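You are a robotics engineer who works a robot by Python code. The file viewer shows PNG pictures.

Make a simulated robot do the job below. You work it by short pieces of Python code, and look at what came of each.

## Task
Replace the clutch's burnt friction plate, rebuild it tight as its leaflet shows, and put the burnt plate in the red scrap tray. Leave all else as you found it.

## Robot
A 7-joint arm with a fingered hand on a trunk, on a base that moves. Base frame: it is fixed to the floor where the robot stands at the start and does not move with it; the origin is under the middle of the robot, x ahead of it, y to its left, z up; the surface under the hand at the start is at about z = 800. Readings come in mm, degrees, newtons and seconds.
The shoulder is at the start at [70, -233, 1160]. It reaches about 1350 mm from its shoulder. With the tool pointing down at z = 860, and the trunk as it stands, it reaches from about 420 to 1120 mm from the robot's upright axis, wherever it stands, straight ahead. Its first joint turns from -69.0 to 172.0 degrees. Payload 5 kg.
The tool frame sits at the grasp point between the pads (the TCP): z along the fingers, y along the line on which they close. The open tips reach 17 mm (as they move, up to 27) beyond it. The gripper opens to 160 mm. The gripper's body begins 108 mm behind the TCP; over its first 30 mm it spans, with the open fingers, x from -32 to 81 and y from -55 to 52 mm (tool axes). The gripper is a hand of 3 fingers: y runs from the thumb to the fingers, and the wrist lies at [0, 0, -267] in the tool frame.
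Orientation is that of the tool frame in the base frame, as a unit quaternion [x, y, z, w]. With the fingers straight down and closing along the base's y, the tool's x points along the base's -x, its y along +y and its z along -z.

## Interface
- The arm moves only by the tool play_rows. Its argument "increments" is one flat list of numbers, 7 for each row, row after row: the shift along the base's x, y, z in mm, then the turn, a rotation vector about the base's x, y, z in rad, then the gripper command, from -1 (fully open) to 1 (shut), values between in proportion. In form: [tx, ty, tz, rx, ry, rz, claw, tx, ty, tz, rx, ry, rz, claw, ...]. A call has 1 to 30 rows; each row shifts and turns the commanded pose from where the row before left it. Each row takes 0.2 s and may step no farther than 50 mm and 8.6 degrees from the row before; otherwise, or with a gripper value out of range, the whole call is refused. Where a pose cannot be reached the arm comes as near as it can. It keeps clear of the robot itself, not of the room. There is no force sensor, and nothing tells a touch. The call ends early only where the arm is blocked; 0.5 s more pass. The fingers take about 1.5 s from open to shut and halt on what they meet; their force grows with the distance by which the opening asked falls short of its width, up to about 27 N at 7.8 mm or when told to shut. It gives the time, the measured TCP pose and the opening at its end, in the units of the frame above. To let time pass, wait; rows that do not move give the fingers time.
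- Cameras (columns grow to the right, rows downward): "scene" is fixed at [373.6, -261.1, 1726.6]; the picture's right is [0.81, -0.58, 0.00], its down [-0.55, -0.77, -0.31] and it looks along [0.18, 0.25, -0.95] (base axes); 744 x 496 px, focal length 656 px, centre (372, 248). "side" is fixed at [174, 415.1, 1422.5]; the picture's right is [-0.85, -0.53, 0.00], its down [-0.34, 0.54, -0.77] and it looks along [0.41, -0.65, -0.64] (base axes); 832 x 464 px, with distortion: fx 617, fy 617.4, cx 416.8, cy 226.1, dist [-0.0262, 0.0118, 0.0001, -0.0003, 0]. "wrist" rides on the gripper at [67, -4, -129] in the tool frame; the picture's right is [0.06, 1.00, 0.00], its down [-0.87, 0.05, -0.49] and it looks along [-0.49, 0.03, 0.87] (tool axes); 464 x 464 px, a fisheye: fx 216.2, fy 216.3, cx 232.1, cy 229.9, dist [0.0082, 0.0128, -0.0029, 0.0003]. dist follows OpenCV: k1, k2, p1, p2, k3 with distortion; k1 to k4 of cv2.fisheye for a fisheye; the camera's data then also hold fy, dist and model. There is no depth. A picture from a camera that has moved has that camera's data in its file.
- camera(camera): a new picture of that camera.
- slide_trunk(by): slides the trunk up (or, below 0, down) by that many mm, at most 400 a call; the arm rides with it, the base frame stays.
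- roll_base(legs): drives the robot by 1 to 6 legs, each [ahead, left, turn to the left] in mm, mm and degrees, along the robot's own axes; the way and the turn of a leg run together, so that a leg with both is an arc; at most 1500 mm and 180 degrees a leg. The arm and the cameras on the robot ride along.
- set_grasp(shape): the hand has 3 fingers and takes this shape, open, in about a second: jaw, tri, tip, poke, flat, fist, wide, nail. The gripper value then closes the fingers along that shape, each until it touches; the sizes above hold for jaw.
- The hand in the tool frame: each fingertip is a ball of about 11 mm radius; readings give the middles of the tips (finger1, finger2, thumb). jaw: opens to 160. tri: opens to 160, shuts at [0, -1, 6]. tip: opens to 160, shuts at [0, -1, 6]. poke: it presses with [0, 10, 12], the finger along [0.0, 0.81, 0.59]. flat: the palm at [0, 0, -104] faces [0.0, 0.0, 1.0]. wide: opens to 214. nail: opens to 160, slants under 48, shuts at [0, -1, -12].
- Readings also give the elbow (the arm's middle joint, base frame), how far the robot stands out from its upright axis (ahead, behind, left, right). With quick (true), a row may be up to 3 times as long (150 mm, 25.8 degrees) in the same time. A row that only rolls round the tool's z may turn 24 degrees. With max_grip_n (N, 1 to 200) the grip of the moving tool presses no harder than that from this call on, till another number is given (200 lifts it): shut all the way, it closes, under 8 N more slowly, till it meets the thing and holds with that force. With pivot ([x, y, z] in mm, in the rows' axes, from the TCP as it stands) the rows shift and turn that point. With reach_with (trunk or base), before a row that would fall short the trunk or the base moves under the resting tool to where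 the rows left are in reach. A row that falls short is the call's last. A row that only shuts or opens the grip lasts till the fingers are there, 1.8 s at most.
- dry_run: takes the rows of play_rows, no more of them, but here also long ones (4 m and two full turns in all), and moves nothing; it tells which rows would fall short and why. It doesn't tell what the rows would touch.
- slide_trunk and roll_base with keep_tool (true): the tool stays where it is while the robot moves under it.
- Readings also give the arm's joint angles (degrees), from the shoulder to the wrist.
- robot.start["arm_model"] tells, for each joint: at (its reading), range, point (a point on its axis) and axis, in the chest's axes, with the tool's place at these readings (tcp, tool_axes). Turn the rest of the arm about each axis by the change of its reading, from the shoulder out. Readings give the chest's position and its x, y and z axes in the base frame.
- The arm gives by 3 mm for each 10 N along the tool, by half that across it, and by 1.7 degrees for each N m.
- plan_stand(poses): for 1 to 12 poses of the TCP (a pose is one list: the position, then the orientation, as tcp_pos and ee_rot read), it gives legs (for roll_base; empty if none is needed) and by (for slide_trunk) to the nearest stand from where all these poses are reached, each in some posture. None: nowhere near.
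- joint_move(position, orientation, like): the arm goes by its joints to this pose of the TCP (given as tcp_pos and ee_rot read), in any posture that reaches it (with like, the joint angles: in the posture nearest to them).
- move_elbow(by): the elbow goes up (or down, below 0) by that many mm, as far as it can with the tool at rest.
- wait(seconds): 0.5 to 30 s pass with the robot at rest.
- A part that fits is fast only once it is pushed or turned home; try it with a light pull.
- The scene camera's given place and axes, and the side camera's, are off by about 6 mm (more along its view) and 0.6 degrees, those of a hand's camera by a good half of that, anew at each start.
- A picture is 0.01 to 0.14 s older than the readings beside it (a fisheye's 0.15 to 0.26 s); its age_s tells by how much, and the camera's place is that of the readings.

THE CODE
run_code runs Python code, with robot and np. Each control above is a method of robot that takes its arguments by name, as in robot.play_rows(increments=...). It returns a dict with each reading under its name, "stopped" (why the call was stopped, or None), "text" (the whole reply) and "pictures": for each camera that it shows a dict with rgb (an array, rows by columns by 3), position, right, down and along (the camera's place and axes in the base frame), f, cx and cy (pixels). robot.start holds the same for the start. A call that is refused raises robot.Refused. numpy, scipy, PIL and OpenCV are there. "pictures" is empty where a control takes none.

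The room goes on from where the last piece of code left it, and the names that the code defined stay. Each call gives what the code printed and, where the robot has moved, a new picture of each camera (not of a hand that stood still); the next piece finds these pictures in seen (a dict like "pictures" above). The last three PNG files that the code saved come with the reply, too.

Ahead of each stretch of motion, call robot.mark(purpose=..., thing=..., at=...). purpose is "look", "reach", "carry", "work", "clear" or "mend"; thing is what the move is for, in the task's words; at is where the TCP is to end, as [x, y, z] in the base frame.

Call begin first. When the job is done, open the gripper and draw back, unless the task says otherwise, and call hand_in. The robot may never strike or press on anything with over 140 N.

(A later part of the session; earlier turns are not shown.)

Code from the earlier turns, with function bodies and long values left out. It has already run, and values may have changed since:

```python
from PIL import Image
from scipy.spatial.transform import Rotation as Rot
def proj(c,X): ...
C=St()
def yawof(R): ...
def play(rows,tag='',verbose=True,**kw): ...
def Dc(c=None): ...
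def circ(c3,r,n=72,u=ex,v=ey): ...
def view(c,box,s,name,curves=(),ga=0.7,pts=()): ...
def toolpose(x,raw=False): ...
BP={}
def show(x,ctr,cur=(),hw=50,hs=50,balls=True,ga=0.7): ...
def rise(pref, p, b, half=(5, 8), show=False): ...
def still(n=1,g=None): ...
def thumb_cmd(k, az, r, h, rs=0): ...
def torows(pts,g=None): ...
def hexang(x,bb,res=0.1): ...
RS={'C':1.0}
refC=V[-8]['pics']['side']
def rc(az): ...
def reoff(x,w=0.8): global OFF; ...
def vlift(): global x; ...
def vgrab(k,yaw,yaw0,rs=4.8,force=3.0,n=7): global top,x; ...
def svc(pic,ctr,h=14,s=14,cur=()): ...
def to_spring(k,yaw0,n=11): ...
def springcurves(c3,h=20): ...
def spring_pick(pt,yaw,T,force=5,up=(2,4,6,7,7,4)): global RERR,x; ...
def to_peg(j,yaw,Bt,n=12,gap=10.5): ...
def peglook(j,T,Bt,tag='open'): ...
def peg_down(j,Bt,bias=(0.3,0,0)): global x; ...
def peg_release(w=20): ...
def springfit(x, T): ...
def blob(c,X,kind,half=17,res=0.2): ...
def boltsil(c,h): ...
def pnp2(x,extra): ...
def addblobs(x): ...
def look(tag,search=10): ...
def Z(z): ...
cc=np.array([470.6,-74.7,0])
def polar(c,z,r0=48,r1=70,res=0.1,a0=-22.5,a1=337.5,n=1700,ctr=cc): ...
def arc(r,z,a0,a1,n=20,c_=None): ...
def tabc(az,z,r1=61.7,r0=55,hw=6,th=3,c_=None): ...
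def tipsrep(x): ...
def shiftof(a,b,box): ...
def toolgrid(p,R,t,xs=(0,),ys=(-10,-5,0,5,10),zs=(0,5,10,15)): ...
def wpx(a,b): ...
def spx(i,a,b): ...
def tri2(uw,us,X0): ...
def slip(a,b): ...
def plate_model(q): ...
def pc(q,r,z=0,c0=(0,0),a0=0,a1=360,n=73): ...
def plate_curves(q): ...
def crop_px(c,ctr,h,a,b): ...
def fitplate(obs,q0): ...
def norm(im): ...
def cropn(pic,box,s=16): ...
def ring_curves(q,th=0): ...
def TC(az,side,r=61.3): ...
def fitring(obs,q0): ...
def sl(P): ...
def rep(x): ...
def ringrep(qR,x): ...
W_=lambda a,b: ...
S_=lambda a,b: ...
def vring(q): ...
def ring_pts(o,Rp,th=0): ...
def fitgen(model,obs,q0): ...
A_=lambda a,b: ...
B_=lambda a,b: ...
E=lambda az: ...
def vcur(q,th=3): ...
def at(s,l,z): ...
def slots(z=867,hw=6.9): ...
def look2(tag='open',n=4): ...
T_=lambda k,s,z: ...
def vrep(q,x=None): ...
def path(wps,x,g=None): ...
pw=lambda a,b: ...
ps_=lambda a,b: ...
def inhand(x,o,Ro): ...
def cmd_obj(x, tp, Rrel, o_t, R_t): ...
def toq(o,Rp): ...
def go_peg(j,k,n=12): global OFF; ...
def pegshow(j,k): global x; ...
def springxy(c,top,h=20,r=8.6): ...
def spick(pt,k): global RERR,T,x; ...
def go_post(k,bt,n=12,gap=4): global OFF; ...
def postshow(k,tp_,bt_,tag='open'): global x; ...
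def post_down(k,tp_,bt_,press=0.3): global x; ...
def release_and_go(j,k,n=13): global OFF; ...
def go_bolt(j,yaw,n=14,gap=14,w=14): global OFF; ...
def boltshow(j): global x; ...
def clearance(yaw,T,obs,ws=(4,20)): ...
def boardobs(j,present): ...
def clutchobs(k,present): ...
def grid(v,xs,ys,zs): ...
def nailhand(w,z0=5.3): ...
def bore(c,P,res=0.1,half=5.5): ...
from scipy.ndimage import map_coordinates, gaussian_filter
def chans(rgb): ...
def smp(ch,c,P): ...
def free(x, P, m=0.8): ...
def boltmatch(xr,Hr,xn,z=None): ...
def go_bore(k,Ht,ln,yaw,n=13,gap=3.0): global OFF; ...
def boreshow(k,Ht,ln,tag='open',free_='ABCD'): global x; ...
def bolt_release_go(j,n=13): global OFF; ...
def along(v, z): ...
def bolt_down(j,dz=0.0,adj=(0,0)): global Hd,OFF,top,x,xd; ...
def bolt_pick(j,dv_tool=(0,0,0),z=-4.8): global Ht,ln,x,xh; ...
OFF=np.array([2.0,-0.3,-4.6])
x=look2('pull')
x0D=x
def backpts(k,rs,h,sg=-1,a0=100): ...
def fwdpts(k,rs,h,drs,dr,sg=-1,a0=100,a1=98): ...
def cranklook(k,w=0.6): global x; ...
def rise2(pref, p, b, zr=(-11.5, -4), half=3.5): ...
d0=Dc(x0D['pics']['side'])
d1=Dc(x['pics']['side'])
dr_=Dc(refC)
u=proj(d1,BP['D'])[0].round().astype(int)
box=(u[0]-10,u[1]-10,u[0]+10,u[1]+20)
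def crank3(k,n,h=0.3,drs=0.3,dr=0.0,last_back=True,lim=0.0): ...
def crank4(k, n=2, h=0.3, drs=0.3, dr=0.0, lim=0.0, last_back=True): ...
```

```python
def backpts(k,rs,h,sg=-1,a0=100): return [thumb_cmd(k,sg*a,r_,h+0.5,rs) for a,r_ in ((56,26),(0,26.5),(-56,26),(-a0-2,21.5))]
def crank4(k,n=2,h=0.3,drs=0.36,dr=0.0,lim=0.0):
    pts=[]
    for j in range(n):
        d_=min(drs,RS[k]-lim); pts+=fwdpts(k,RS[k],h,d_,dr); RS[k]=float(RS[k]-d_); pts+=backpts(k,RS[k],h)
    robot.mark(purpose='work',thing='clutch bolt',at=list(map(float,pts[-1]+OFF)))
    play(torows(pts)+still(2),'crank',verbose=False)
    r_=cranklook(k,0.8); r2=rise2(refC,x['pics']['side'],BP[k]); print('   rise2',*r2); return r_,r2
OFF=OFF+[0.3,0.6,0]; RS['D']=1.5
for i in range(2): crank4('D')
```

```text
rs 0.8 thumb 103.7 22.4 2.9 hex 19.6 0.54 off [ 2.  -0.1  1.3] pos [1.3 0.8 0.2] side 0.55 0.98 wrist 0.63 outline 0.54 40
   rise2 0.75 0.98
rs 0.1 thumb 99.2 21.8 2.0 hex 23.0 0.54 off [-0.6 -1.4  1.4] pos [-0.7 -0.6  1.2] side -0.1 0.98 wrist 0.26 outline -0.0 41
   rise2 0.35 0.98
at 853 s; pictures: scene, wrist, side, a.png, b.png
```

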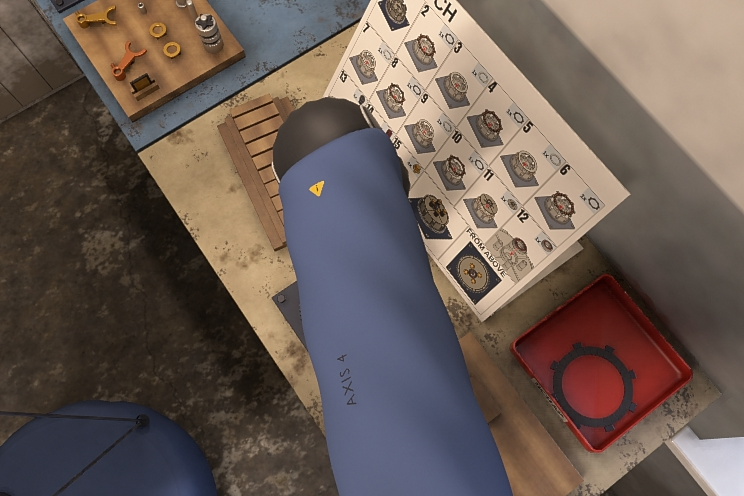

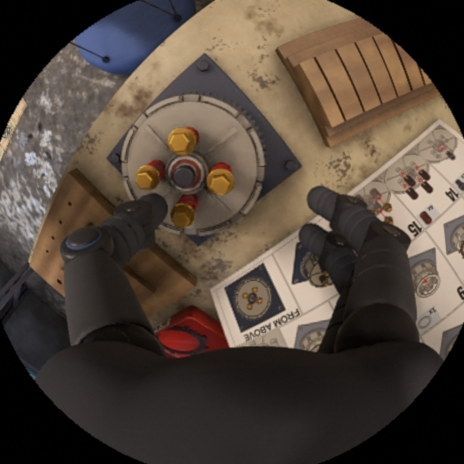

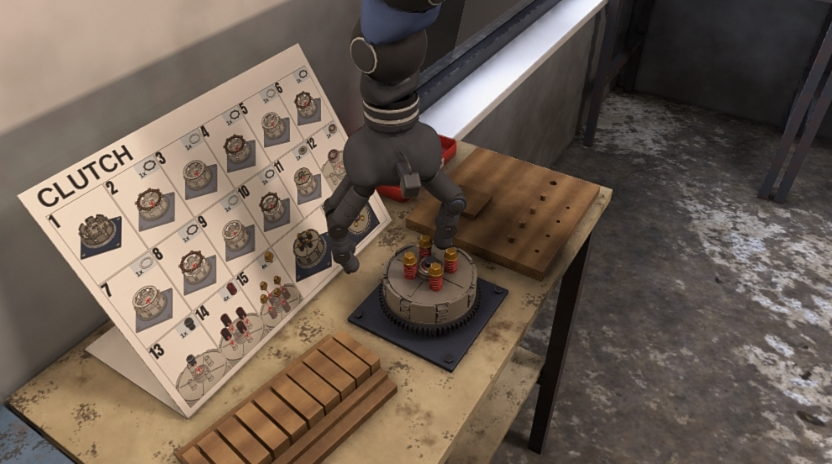

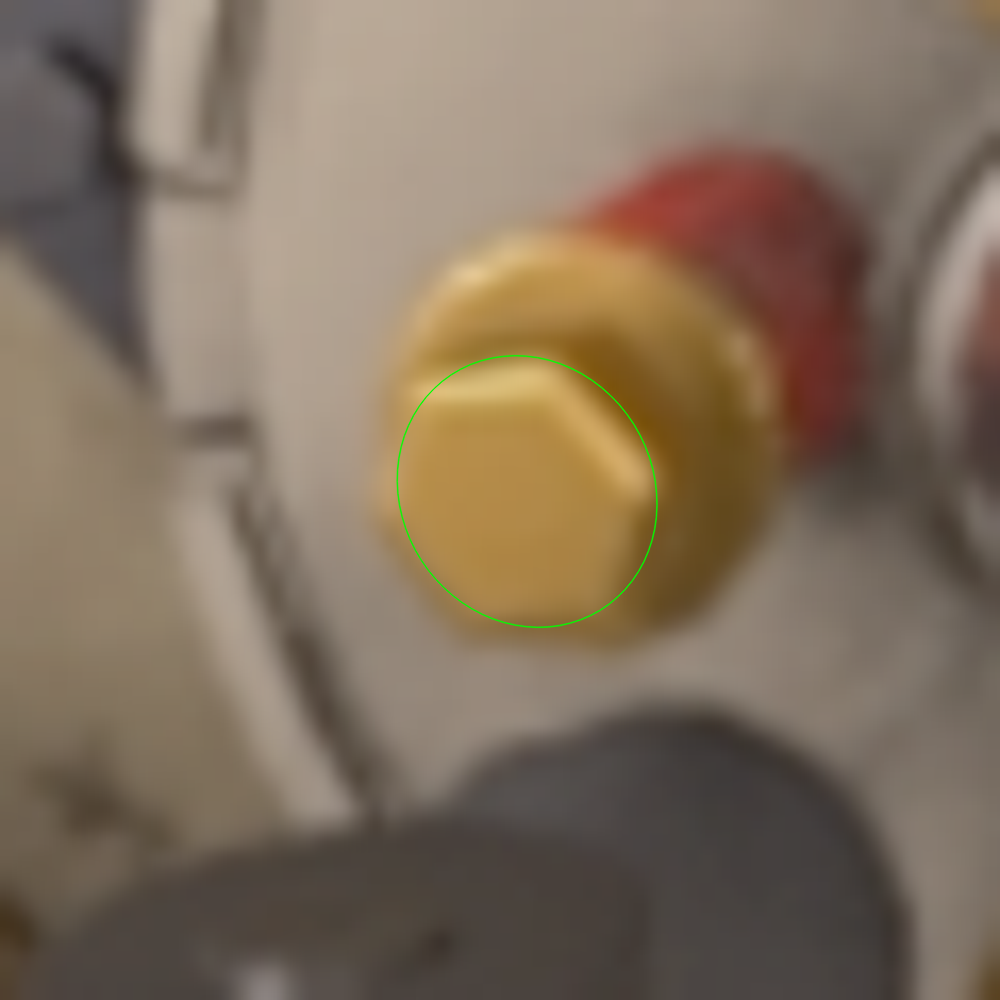

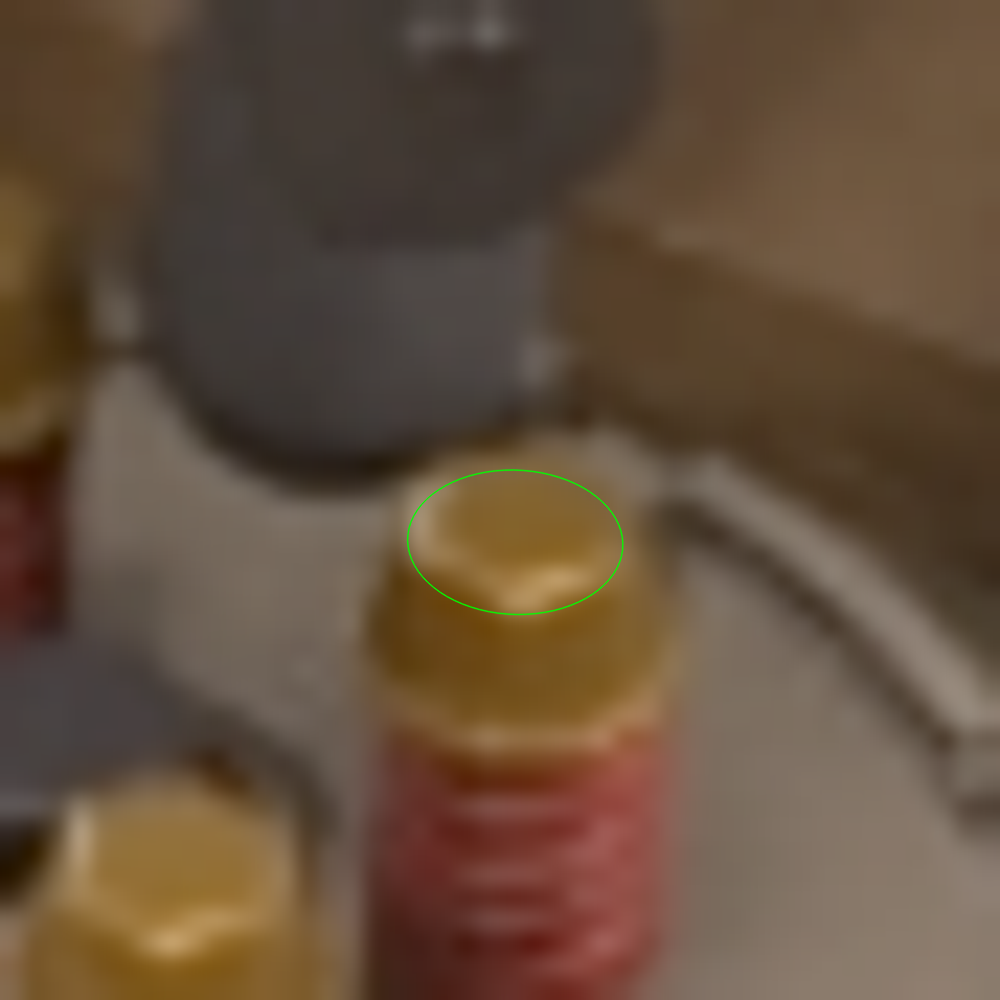

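```python
RS['D']=0.2; xp=x
crank4('D',h=0.0)
d0=Dc(xp['pics']['side']); d1=Dc(x['pics']['side']); dr_=Dc(refC); u=proj(d1,BP['D'])[0].round().astype(int); box=(u[0]-10,u[1]-10,u[0]+10,u[1]+20)
Image.fromarray(np.hstack([view(d,box,22,None,[],0.6) for d in (dr_,d0,d1)])).save('b.png')
print(rise2(xp['pics']['side'],x['pics']['side'],BP['D']),rise(xp['pics']['side'],x['pics']['side'],BP['D']))
```

```text
rs 0.0 thumb 104.6 20.8 1.5 hex 15.1 0.61 off [-0.4  0.7  1.1] pos [-0.7  2.   0.6] side -0.35 0.98 wrist -0.35 outline -0.41 41
   rise2 0.1 0.99
(np.float64(-0.15), np.float64(1.0)) (np.float64(-0.3), np.float64(0.99))
at 859 s; pictures: scene, wrist, side, a.png, b.png
```

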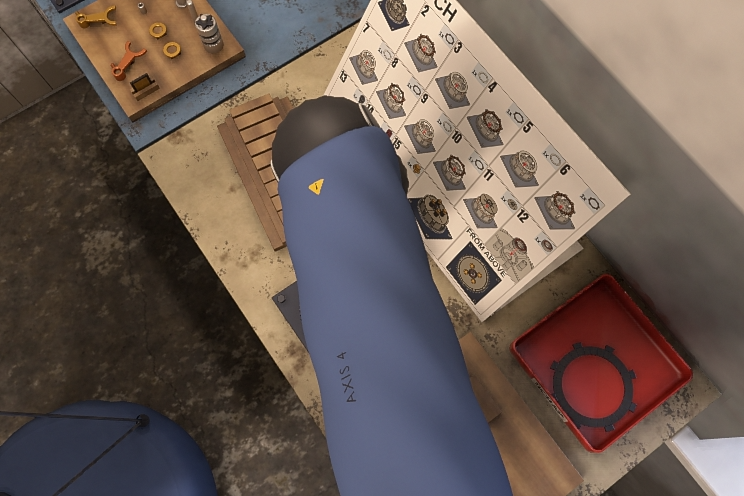

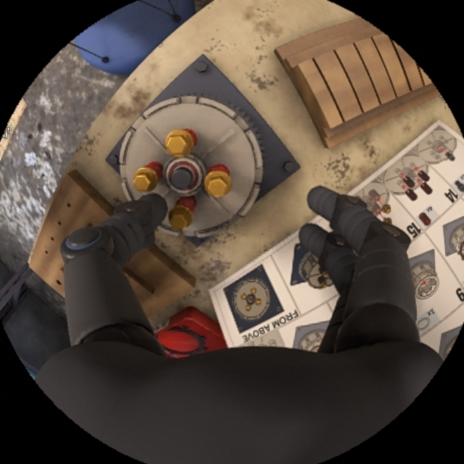

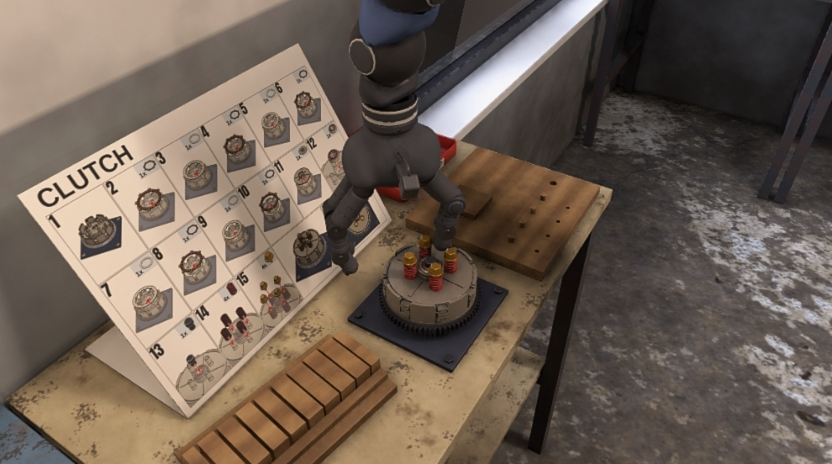

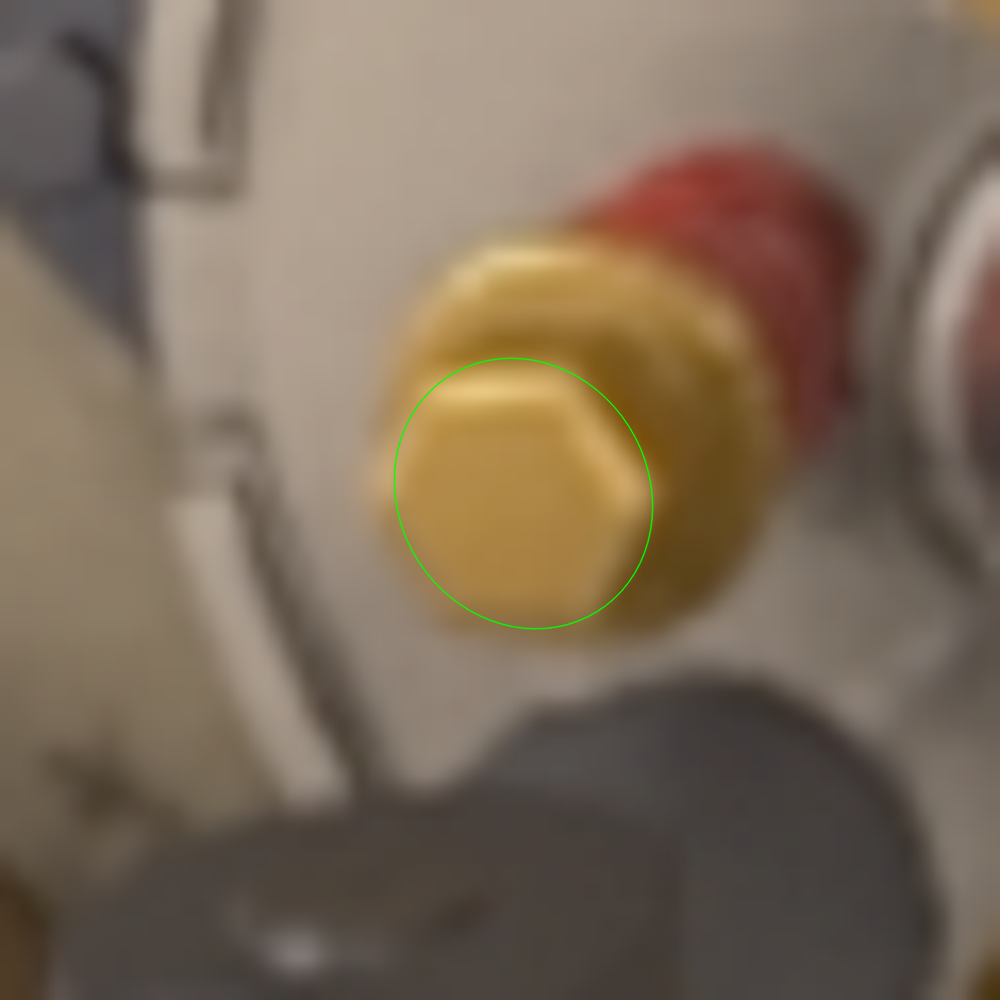

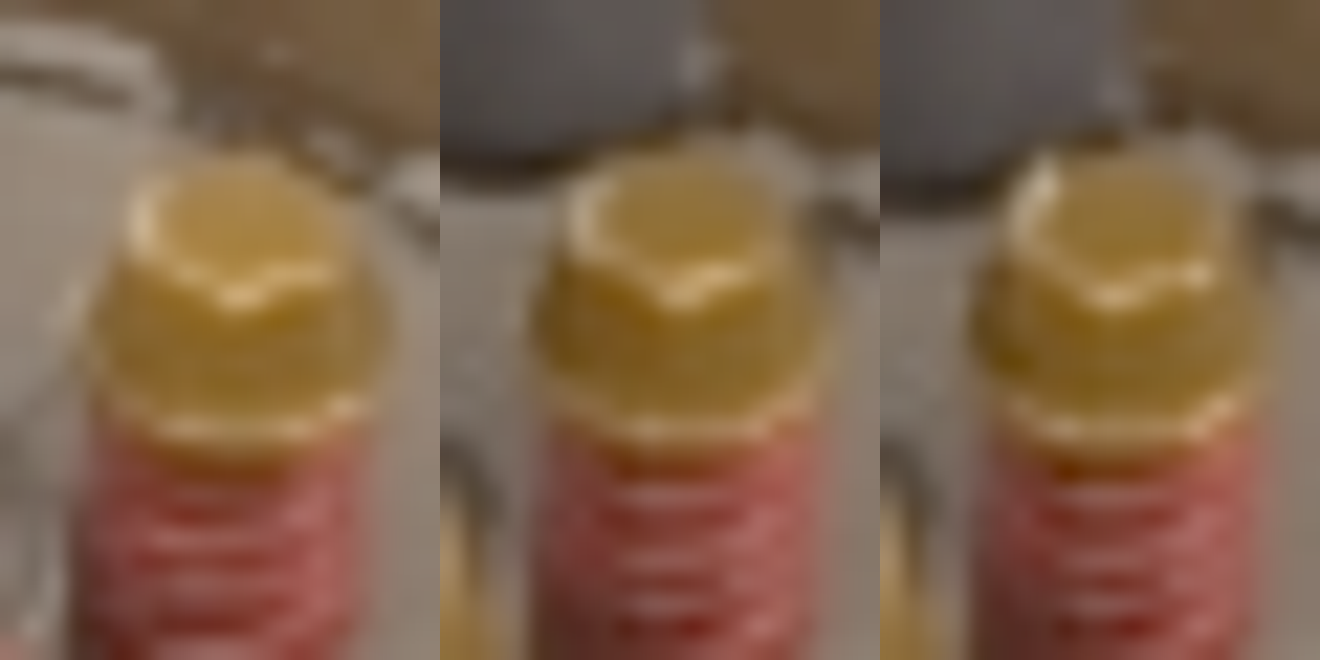

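```python
def firm(k,dr=-0.8,h=0.0,a1=68,back=True):
    sg=-1; a0=100; pts=[thumb_cmd(k,a0-1,rc(a0)+0.4+dr*0.6,h,0)]
    for a in np.linspace(-80,a1,8): pts.append(thumb_cmd(k,sg*a,rc(a)+dr,h,0))
    pts.append(thumb_cmd(k,sg*(a1+2),24,h+0.5,0))
    if back: pts+=[thumb_cmd(k,sg*a,r_,h+0.5,0) for a,r_ in ((20,26),(-22,26.5),(-64,26),(-102,21.5))]
    robot.mark(purpose='work',thing='clutch bolt',at=list(map(float,pts[-1]+OFF)))
    play(torows(pts)+still(2),'firm',verbose=False)
    cranklook(k,0.8); print('   rise2',*rise2(refC,x['pics']['side'],BP[k]))
xp=x; RS['D']=0; firm('D')
print(rise2(xp['pics']['side'],x['pics']['side'],BP['D']),rise(xp['pics']['side'],x['pics']['side'],BP['D']))
```

```text
rs 0.0 thumb 105.2 21.1 -0.7 hex 29.5 0.47 off [-0.   0.7 -1.3] pos [-0.5  1.2 -1.4] side -0.6 0.96 wrist -0.7 outline -0.35 42
   rise2 0.15 0.99
(np.float64(-0.0), np.float64(1.0)) (np.float64(-0.15), np.float64(0.98))
at 863 s; pictures: scene, wrist, side, a.png, b.png
```

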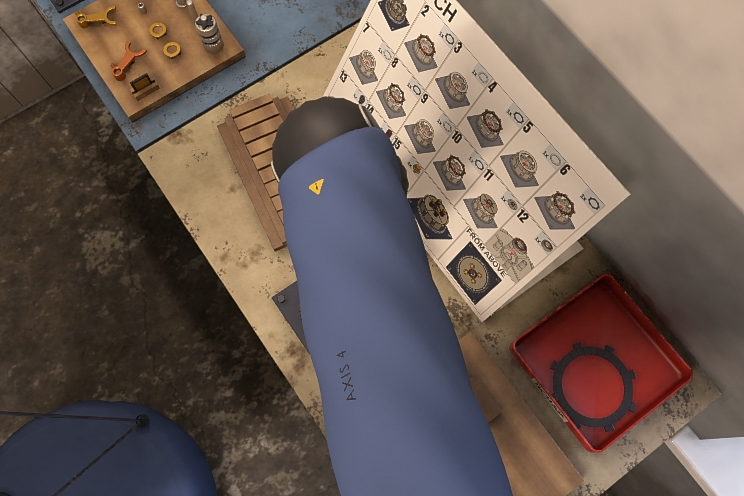

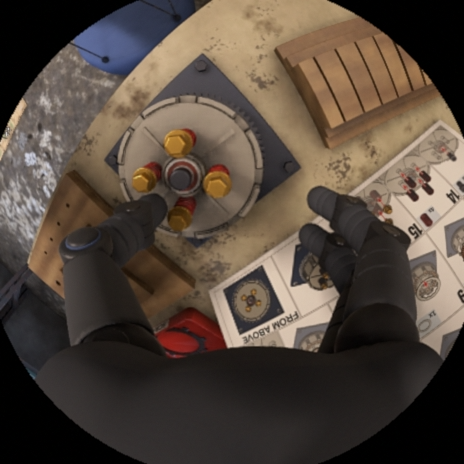

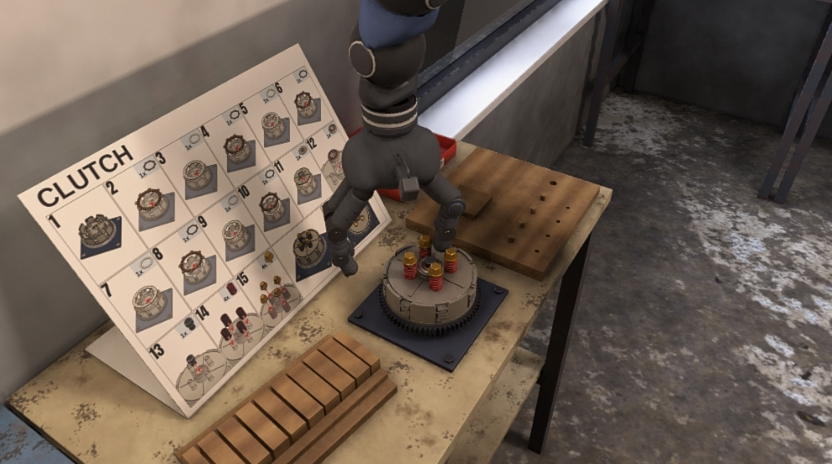

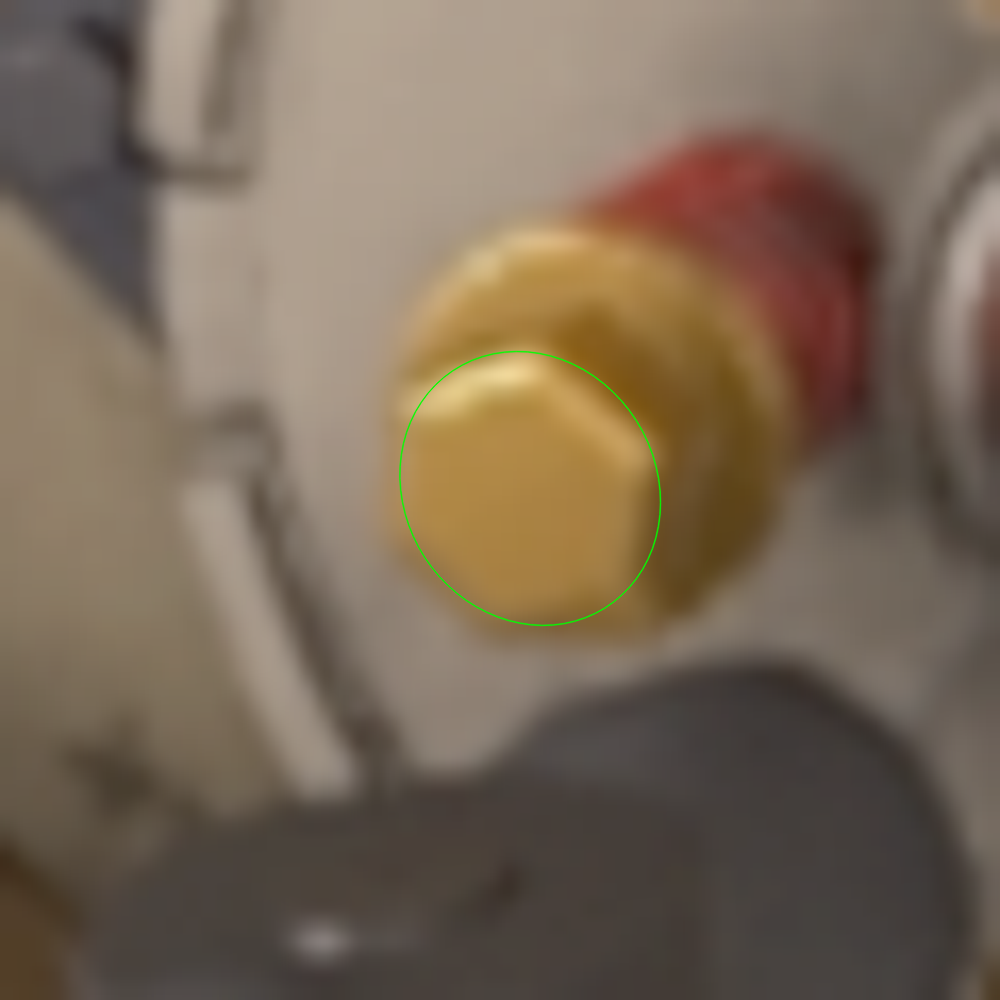

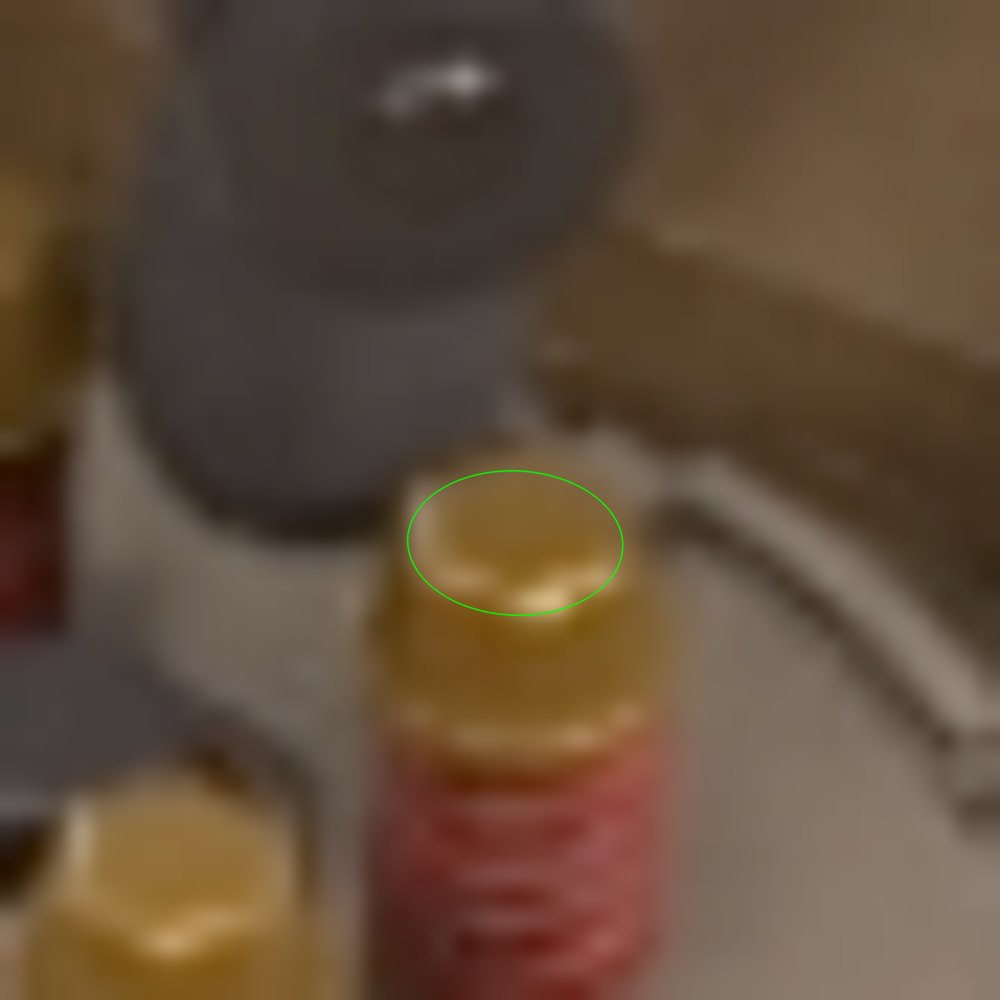

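```python
xp=x; firm('D',dr=-1.0,h=0.2,a1=85)
print(rise2(xp['pics']['side'],x['pics']['side'],BP['D']),rise(xp['pics']['side'],x['pics']['side'],BP['D']))
d0=Dc(xp['pics']['side']); d1=Dc(x['pics']['side']); dr_=Dc(refC); u=proj(d1,BP['D'])[0].round().astype(int); box=(u[0]-10,u[1]-10,u[0]+10,u[1]+20)
Image.fromarray(np.hstack([view(d,box,22,None,[],0.6) for d in (dr_,d0,d1)])).save('b.png')
```

```text
rs 0.0 thumb 102.1 22.3 1.2 hex 47.4 0.44 off [ 0.4 -0.9  0.5] pos [ 0.1  1.1 -0. ] side -0.7 0.96 wrist -0.9 outline -0.46 41
   rise2 -0.0 1.0
(np.float64(-0.15), np.float64(1.0)) (np.float64(-0.1), np.float64(0.99))
at 866 s; pictures: scene, wrist, side, a.png, b.png
```

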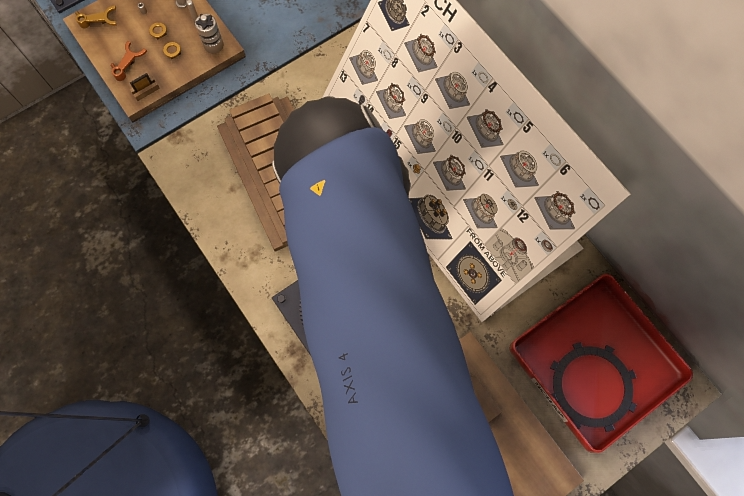

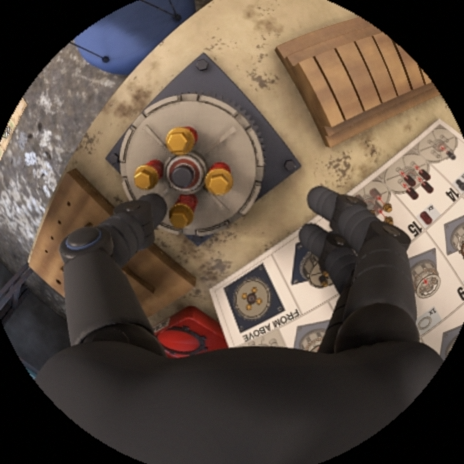

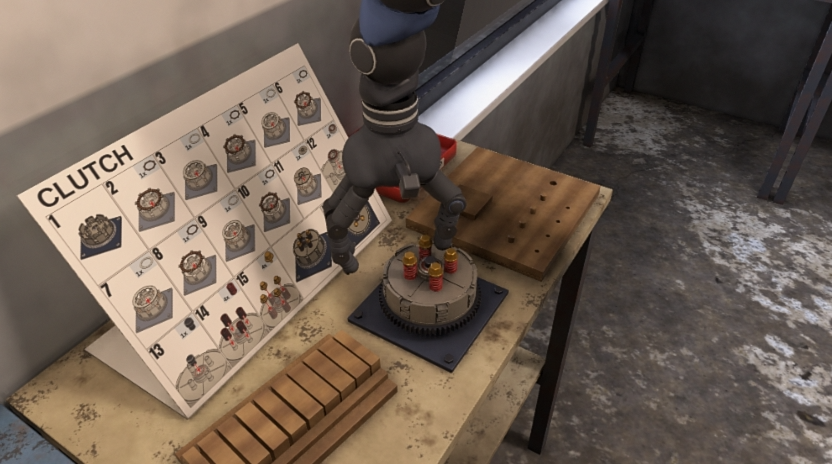

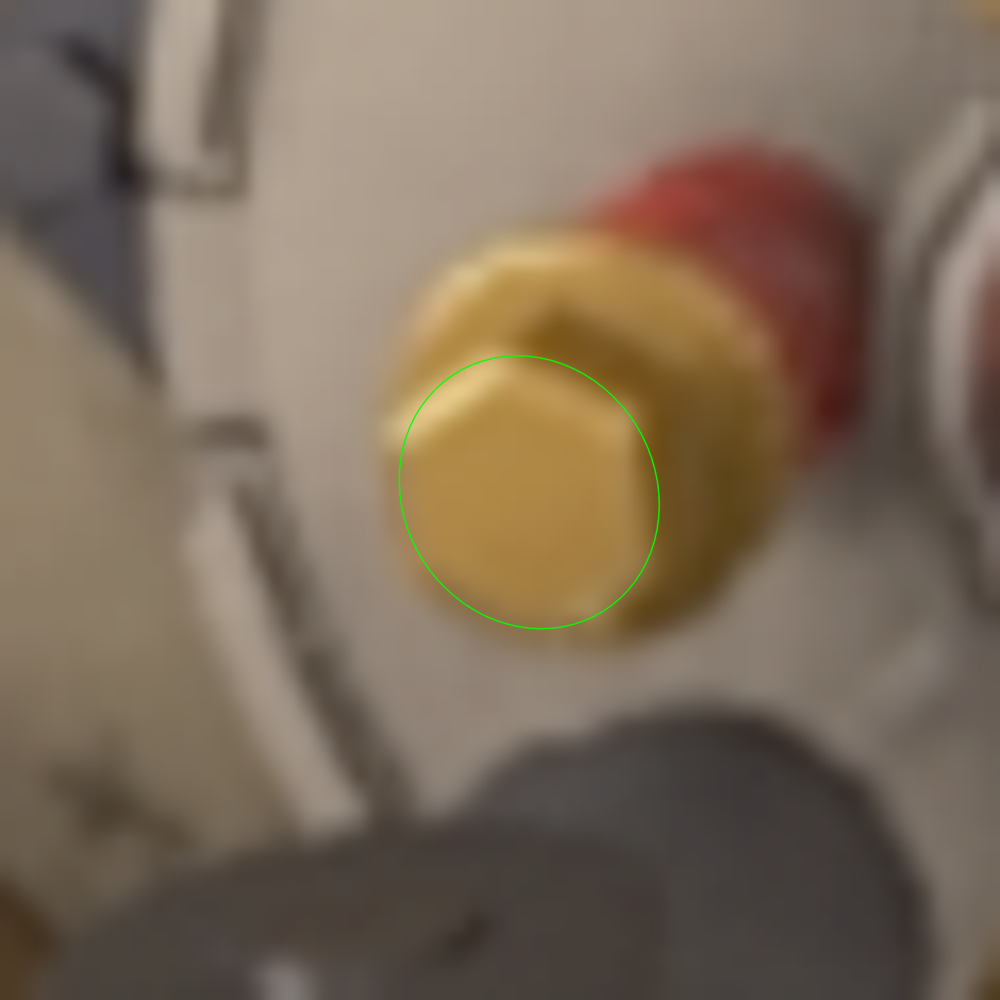

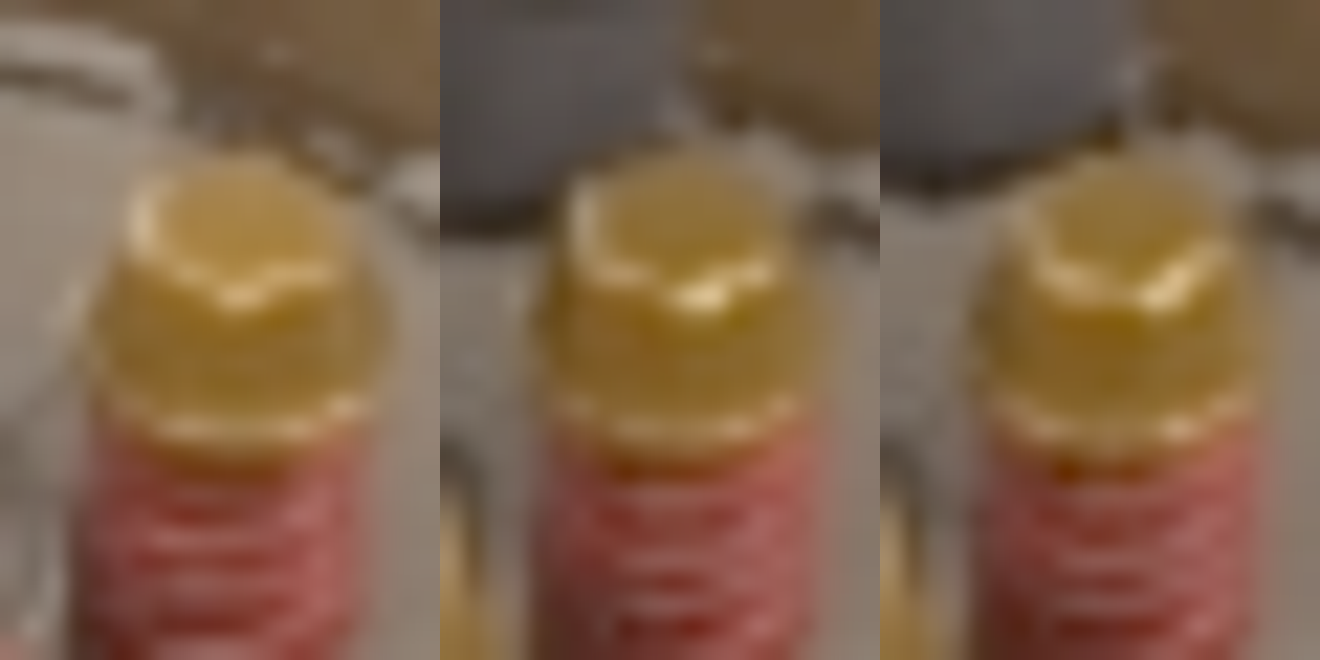

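```python
xp=x; firm('D',dr=-1.6,h=0.0,a1=95)
print(rise2(xp['pics']['side'],x['pics']['side'],BP['D']),rise(xp['pics']['side'],x['pics']['side'],BP['D']))
d0=Dc(xp['pics']['side']); d1=Dc(x['pics']['side']); dr_=Dc(refC); u=proj(d1,BP['D'])[0].round().astype(int); box=(u[0]-10,u[1]-10,u[0]+10,u[1]+20)
Image.fromarray(np.hstack([view(d,box,22,None,[],0.6) for d in (dr_,d0,d1)])).save('b.png')
```

```text
STOPPED stopped in row 10: the arm was blocked; the commanded pose is now the measured one time_s: 868.6
tcp_pos: [495.9, -50.6, 902.9]
ee_rot: [0.327, 0.945, -0.004, 0.012]
width: 104.3
shape: nail
fingertips: [[15.0, 60.4, 7.0], [-14.7, 60.2, 6.1], [-0.1, -77.9, 2.8]]
joint angles: [118.4, 23.3, -116.2, 108.9, -69.0, 18.6, 121.6]
elbow: [322.7, -425.0, 1395.0]
joints allow a turn about the tool's z of: [50.0, -300.0]
trunk travel left (down, up): [-550.0, 390.0]
robot x, y, heading: [-222.9, 0.5, 0.3]
stands out: [795.0, 280.0, 280.0, 516.0]
chest position: [-219.1, -1.6, 1158.8]
chest axes: [[1.0, 0.0052, -0.0029], [-0.0052, 1.0, 0.0019], [0.0029, -0.0019, 1.0]]
stopped in row 10: the arm was blocked; the commanded pose is now the measured one
rs 0.0 thumb 46.3 21.2 6.5 hex 32.4 0.47 off [-15.8   9.7   3.6] pos [-17.5  10.7   1.2] side -0.25 0.96 wrist -0.05 outline -0.69 46
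   rise2 -0.0 0.99
(np.float64(0.05), np.float64(1.0)) (np.float64(0.4), np.float64(0.95))
at 869 s; pictures: scene, wrist, side, a.png, b.png
```

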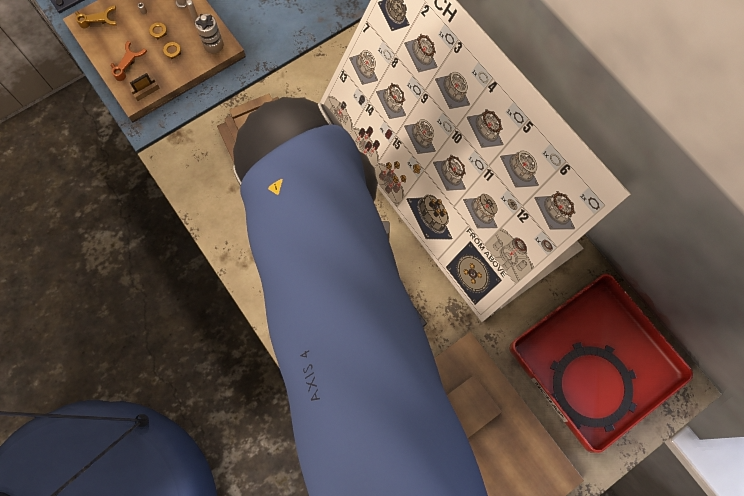

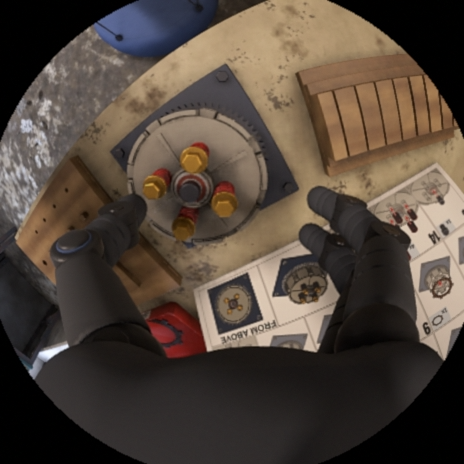

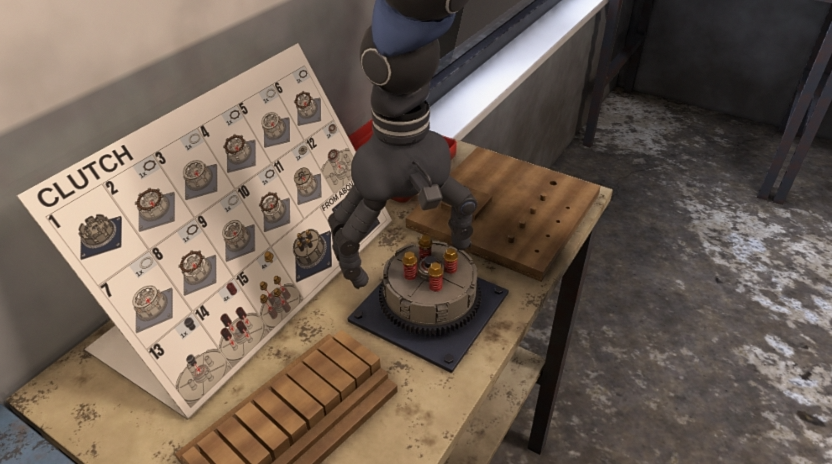

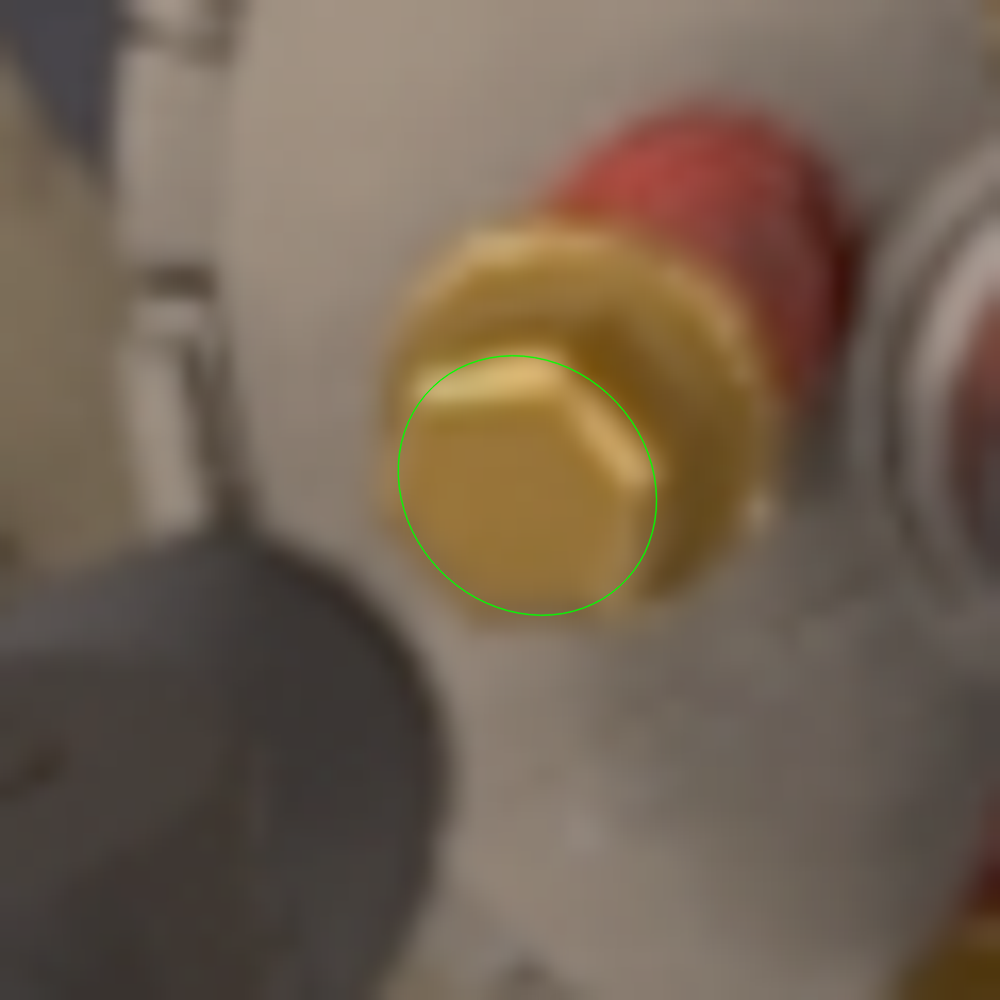

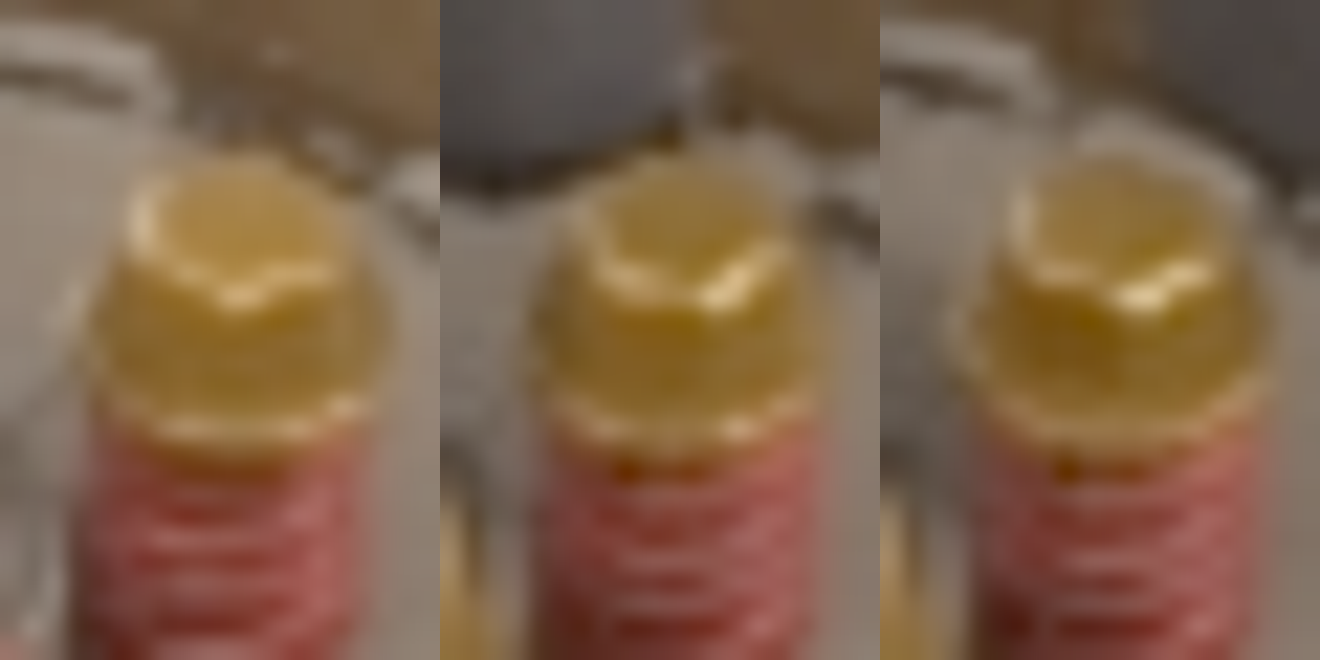

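```python
x=look2('pull'); p,R=toolpose(x); print(p.round(1),yawof(R),R[:,2].round(3),x['pos'],x['tips'].round(1).tolist(),C.g)
Rm=Rot.from_quat(C.r['ee_rot']).as_matrix(); print(yawof(Rm),Rm[:,2].round(3))
print([(k,rise(refC,x['pics']['side'],BP[k]),hexang(x,BP[k]+[0,0,RS[k]])) for k in 'ABCD'])
show(x,np.r_[cc[:2],890],[circ(BP[k]+[0,0,RS[k]],6) for k in 'ABCD'],hw=80,hs=70)
```

```text
[497.6 -51.7 905.3] -35.91991511491052 [ 0.02 -0.02 -1.  ] [495.9 -50.6 902.9] [[15.0, 60.4, 7.0], [-14.7, 60.2, 6.1], [-0.1, -77.9, 2.8]] -0.25
-38.174489010395284 [ 0.02 -0.01 -1.  ]
[('A', (np.float64(4.7), np.float64(0.97)), (np.float64(28.6), np.float64(0.41))), ('B', (np.float64(4.5), np.float64(0.66)), (np.float64(22.0), np.float64(0.38))), ('C', (np.float64(5.45), np.float64(0.9)), (np.float64(17.9), np.float64(0.26))), ('D', (np.float64(-0.25), np.float64(0.96)), (np.float64(32.4), np.float64(0.49)))]
at 869 s; pictures: a.png, b.png
```

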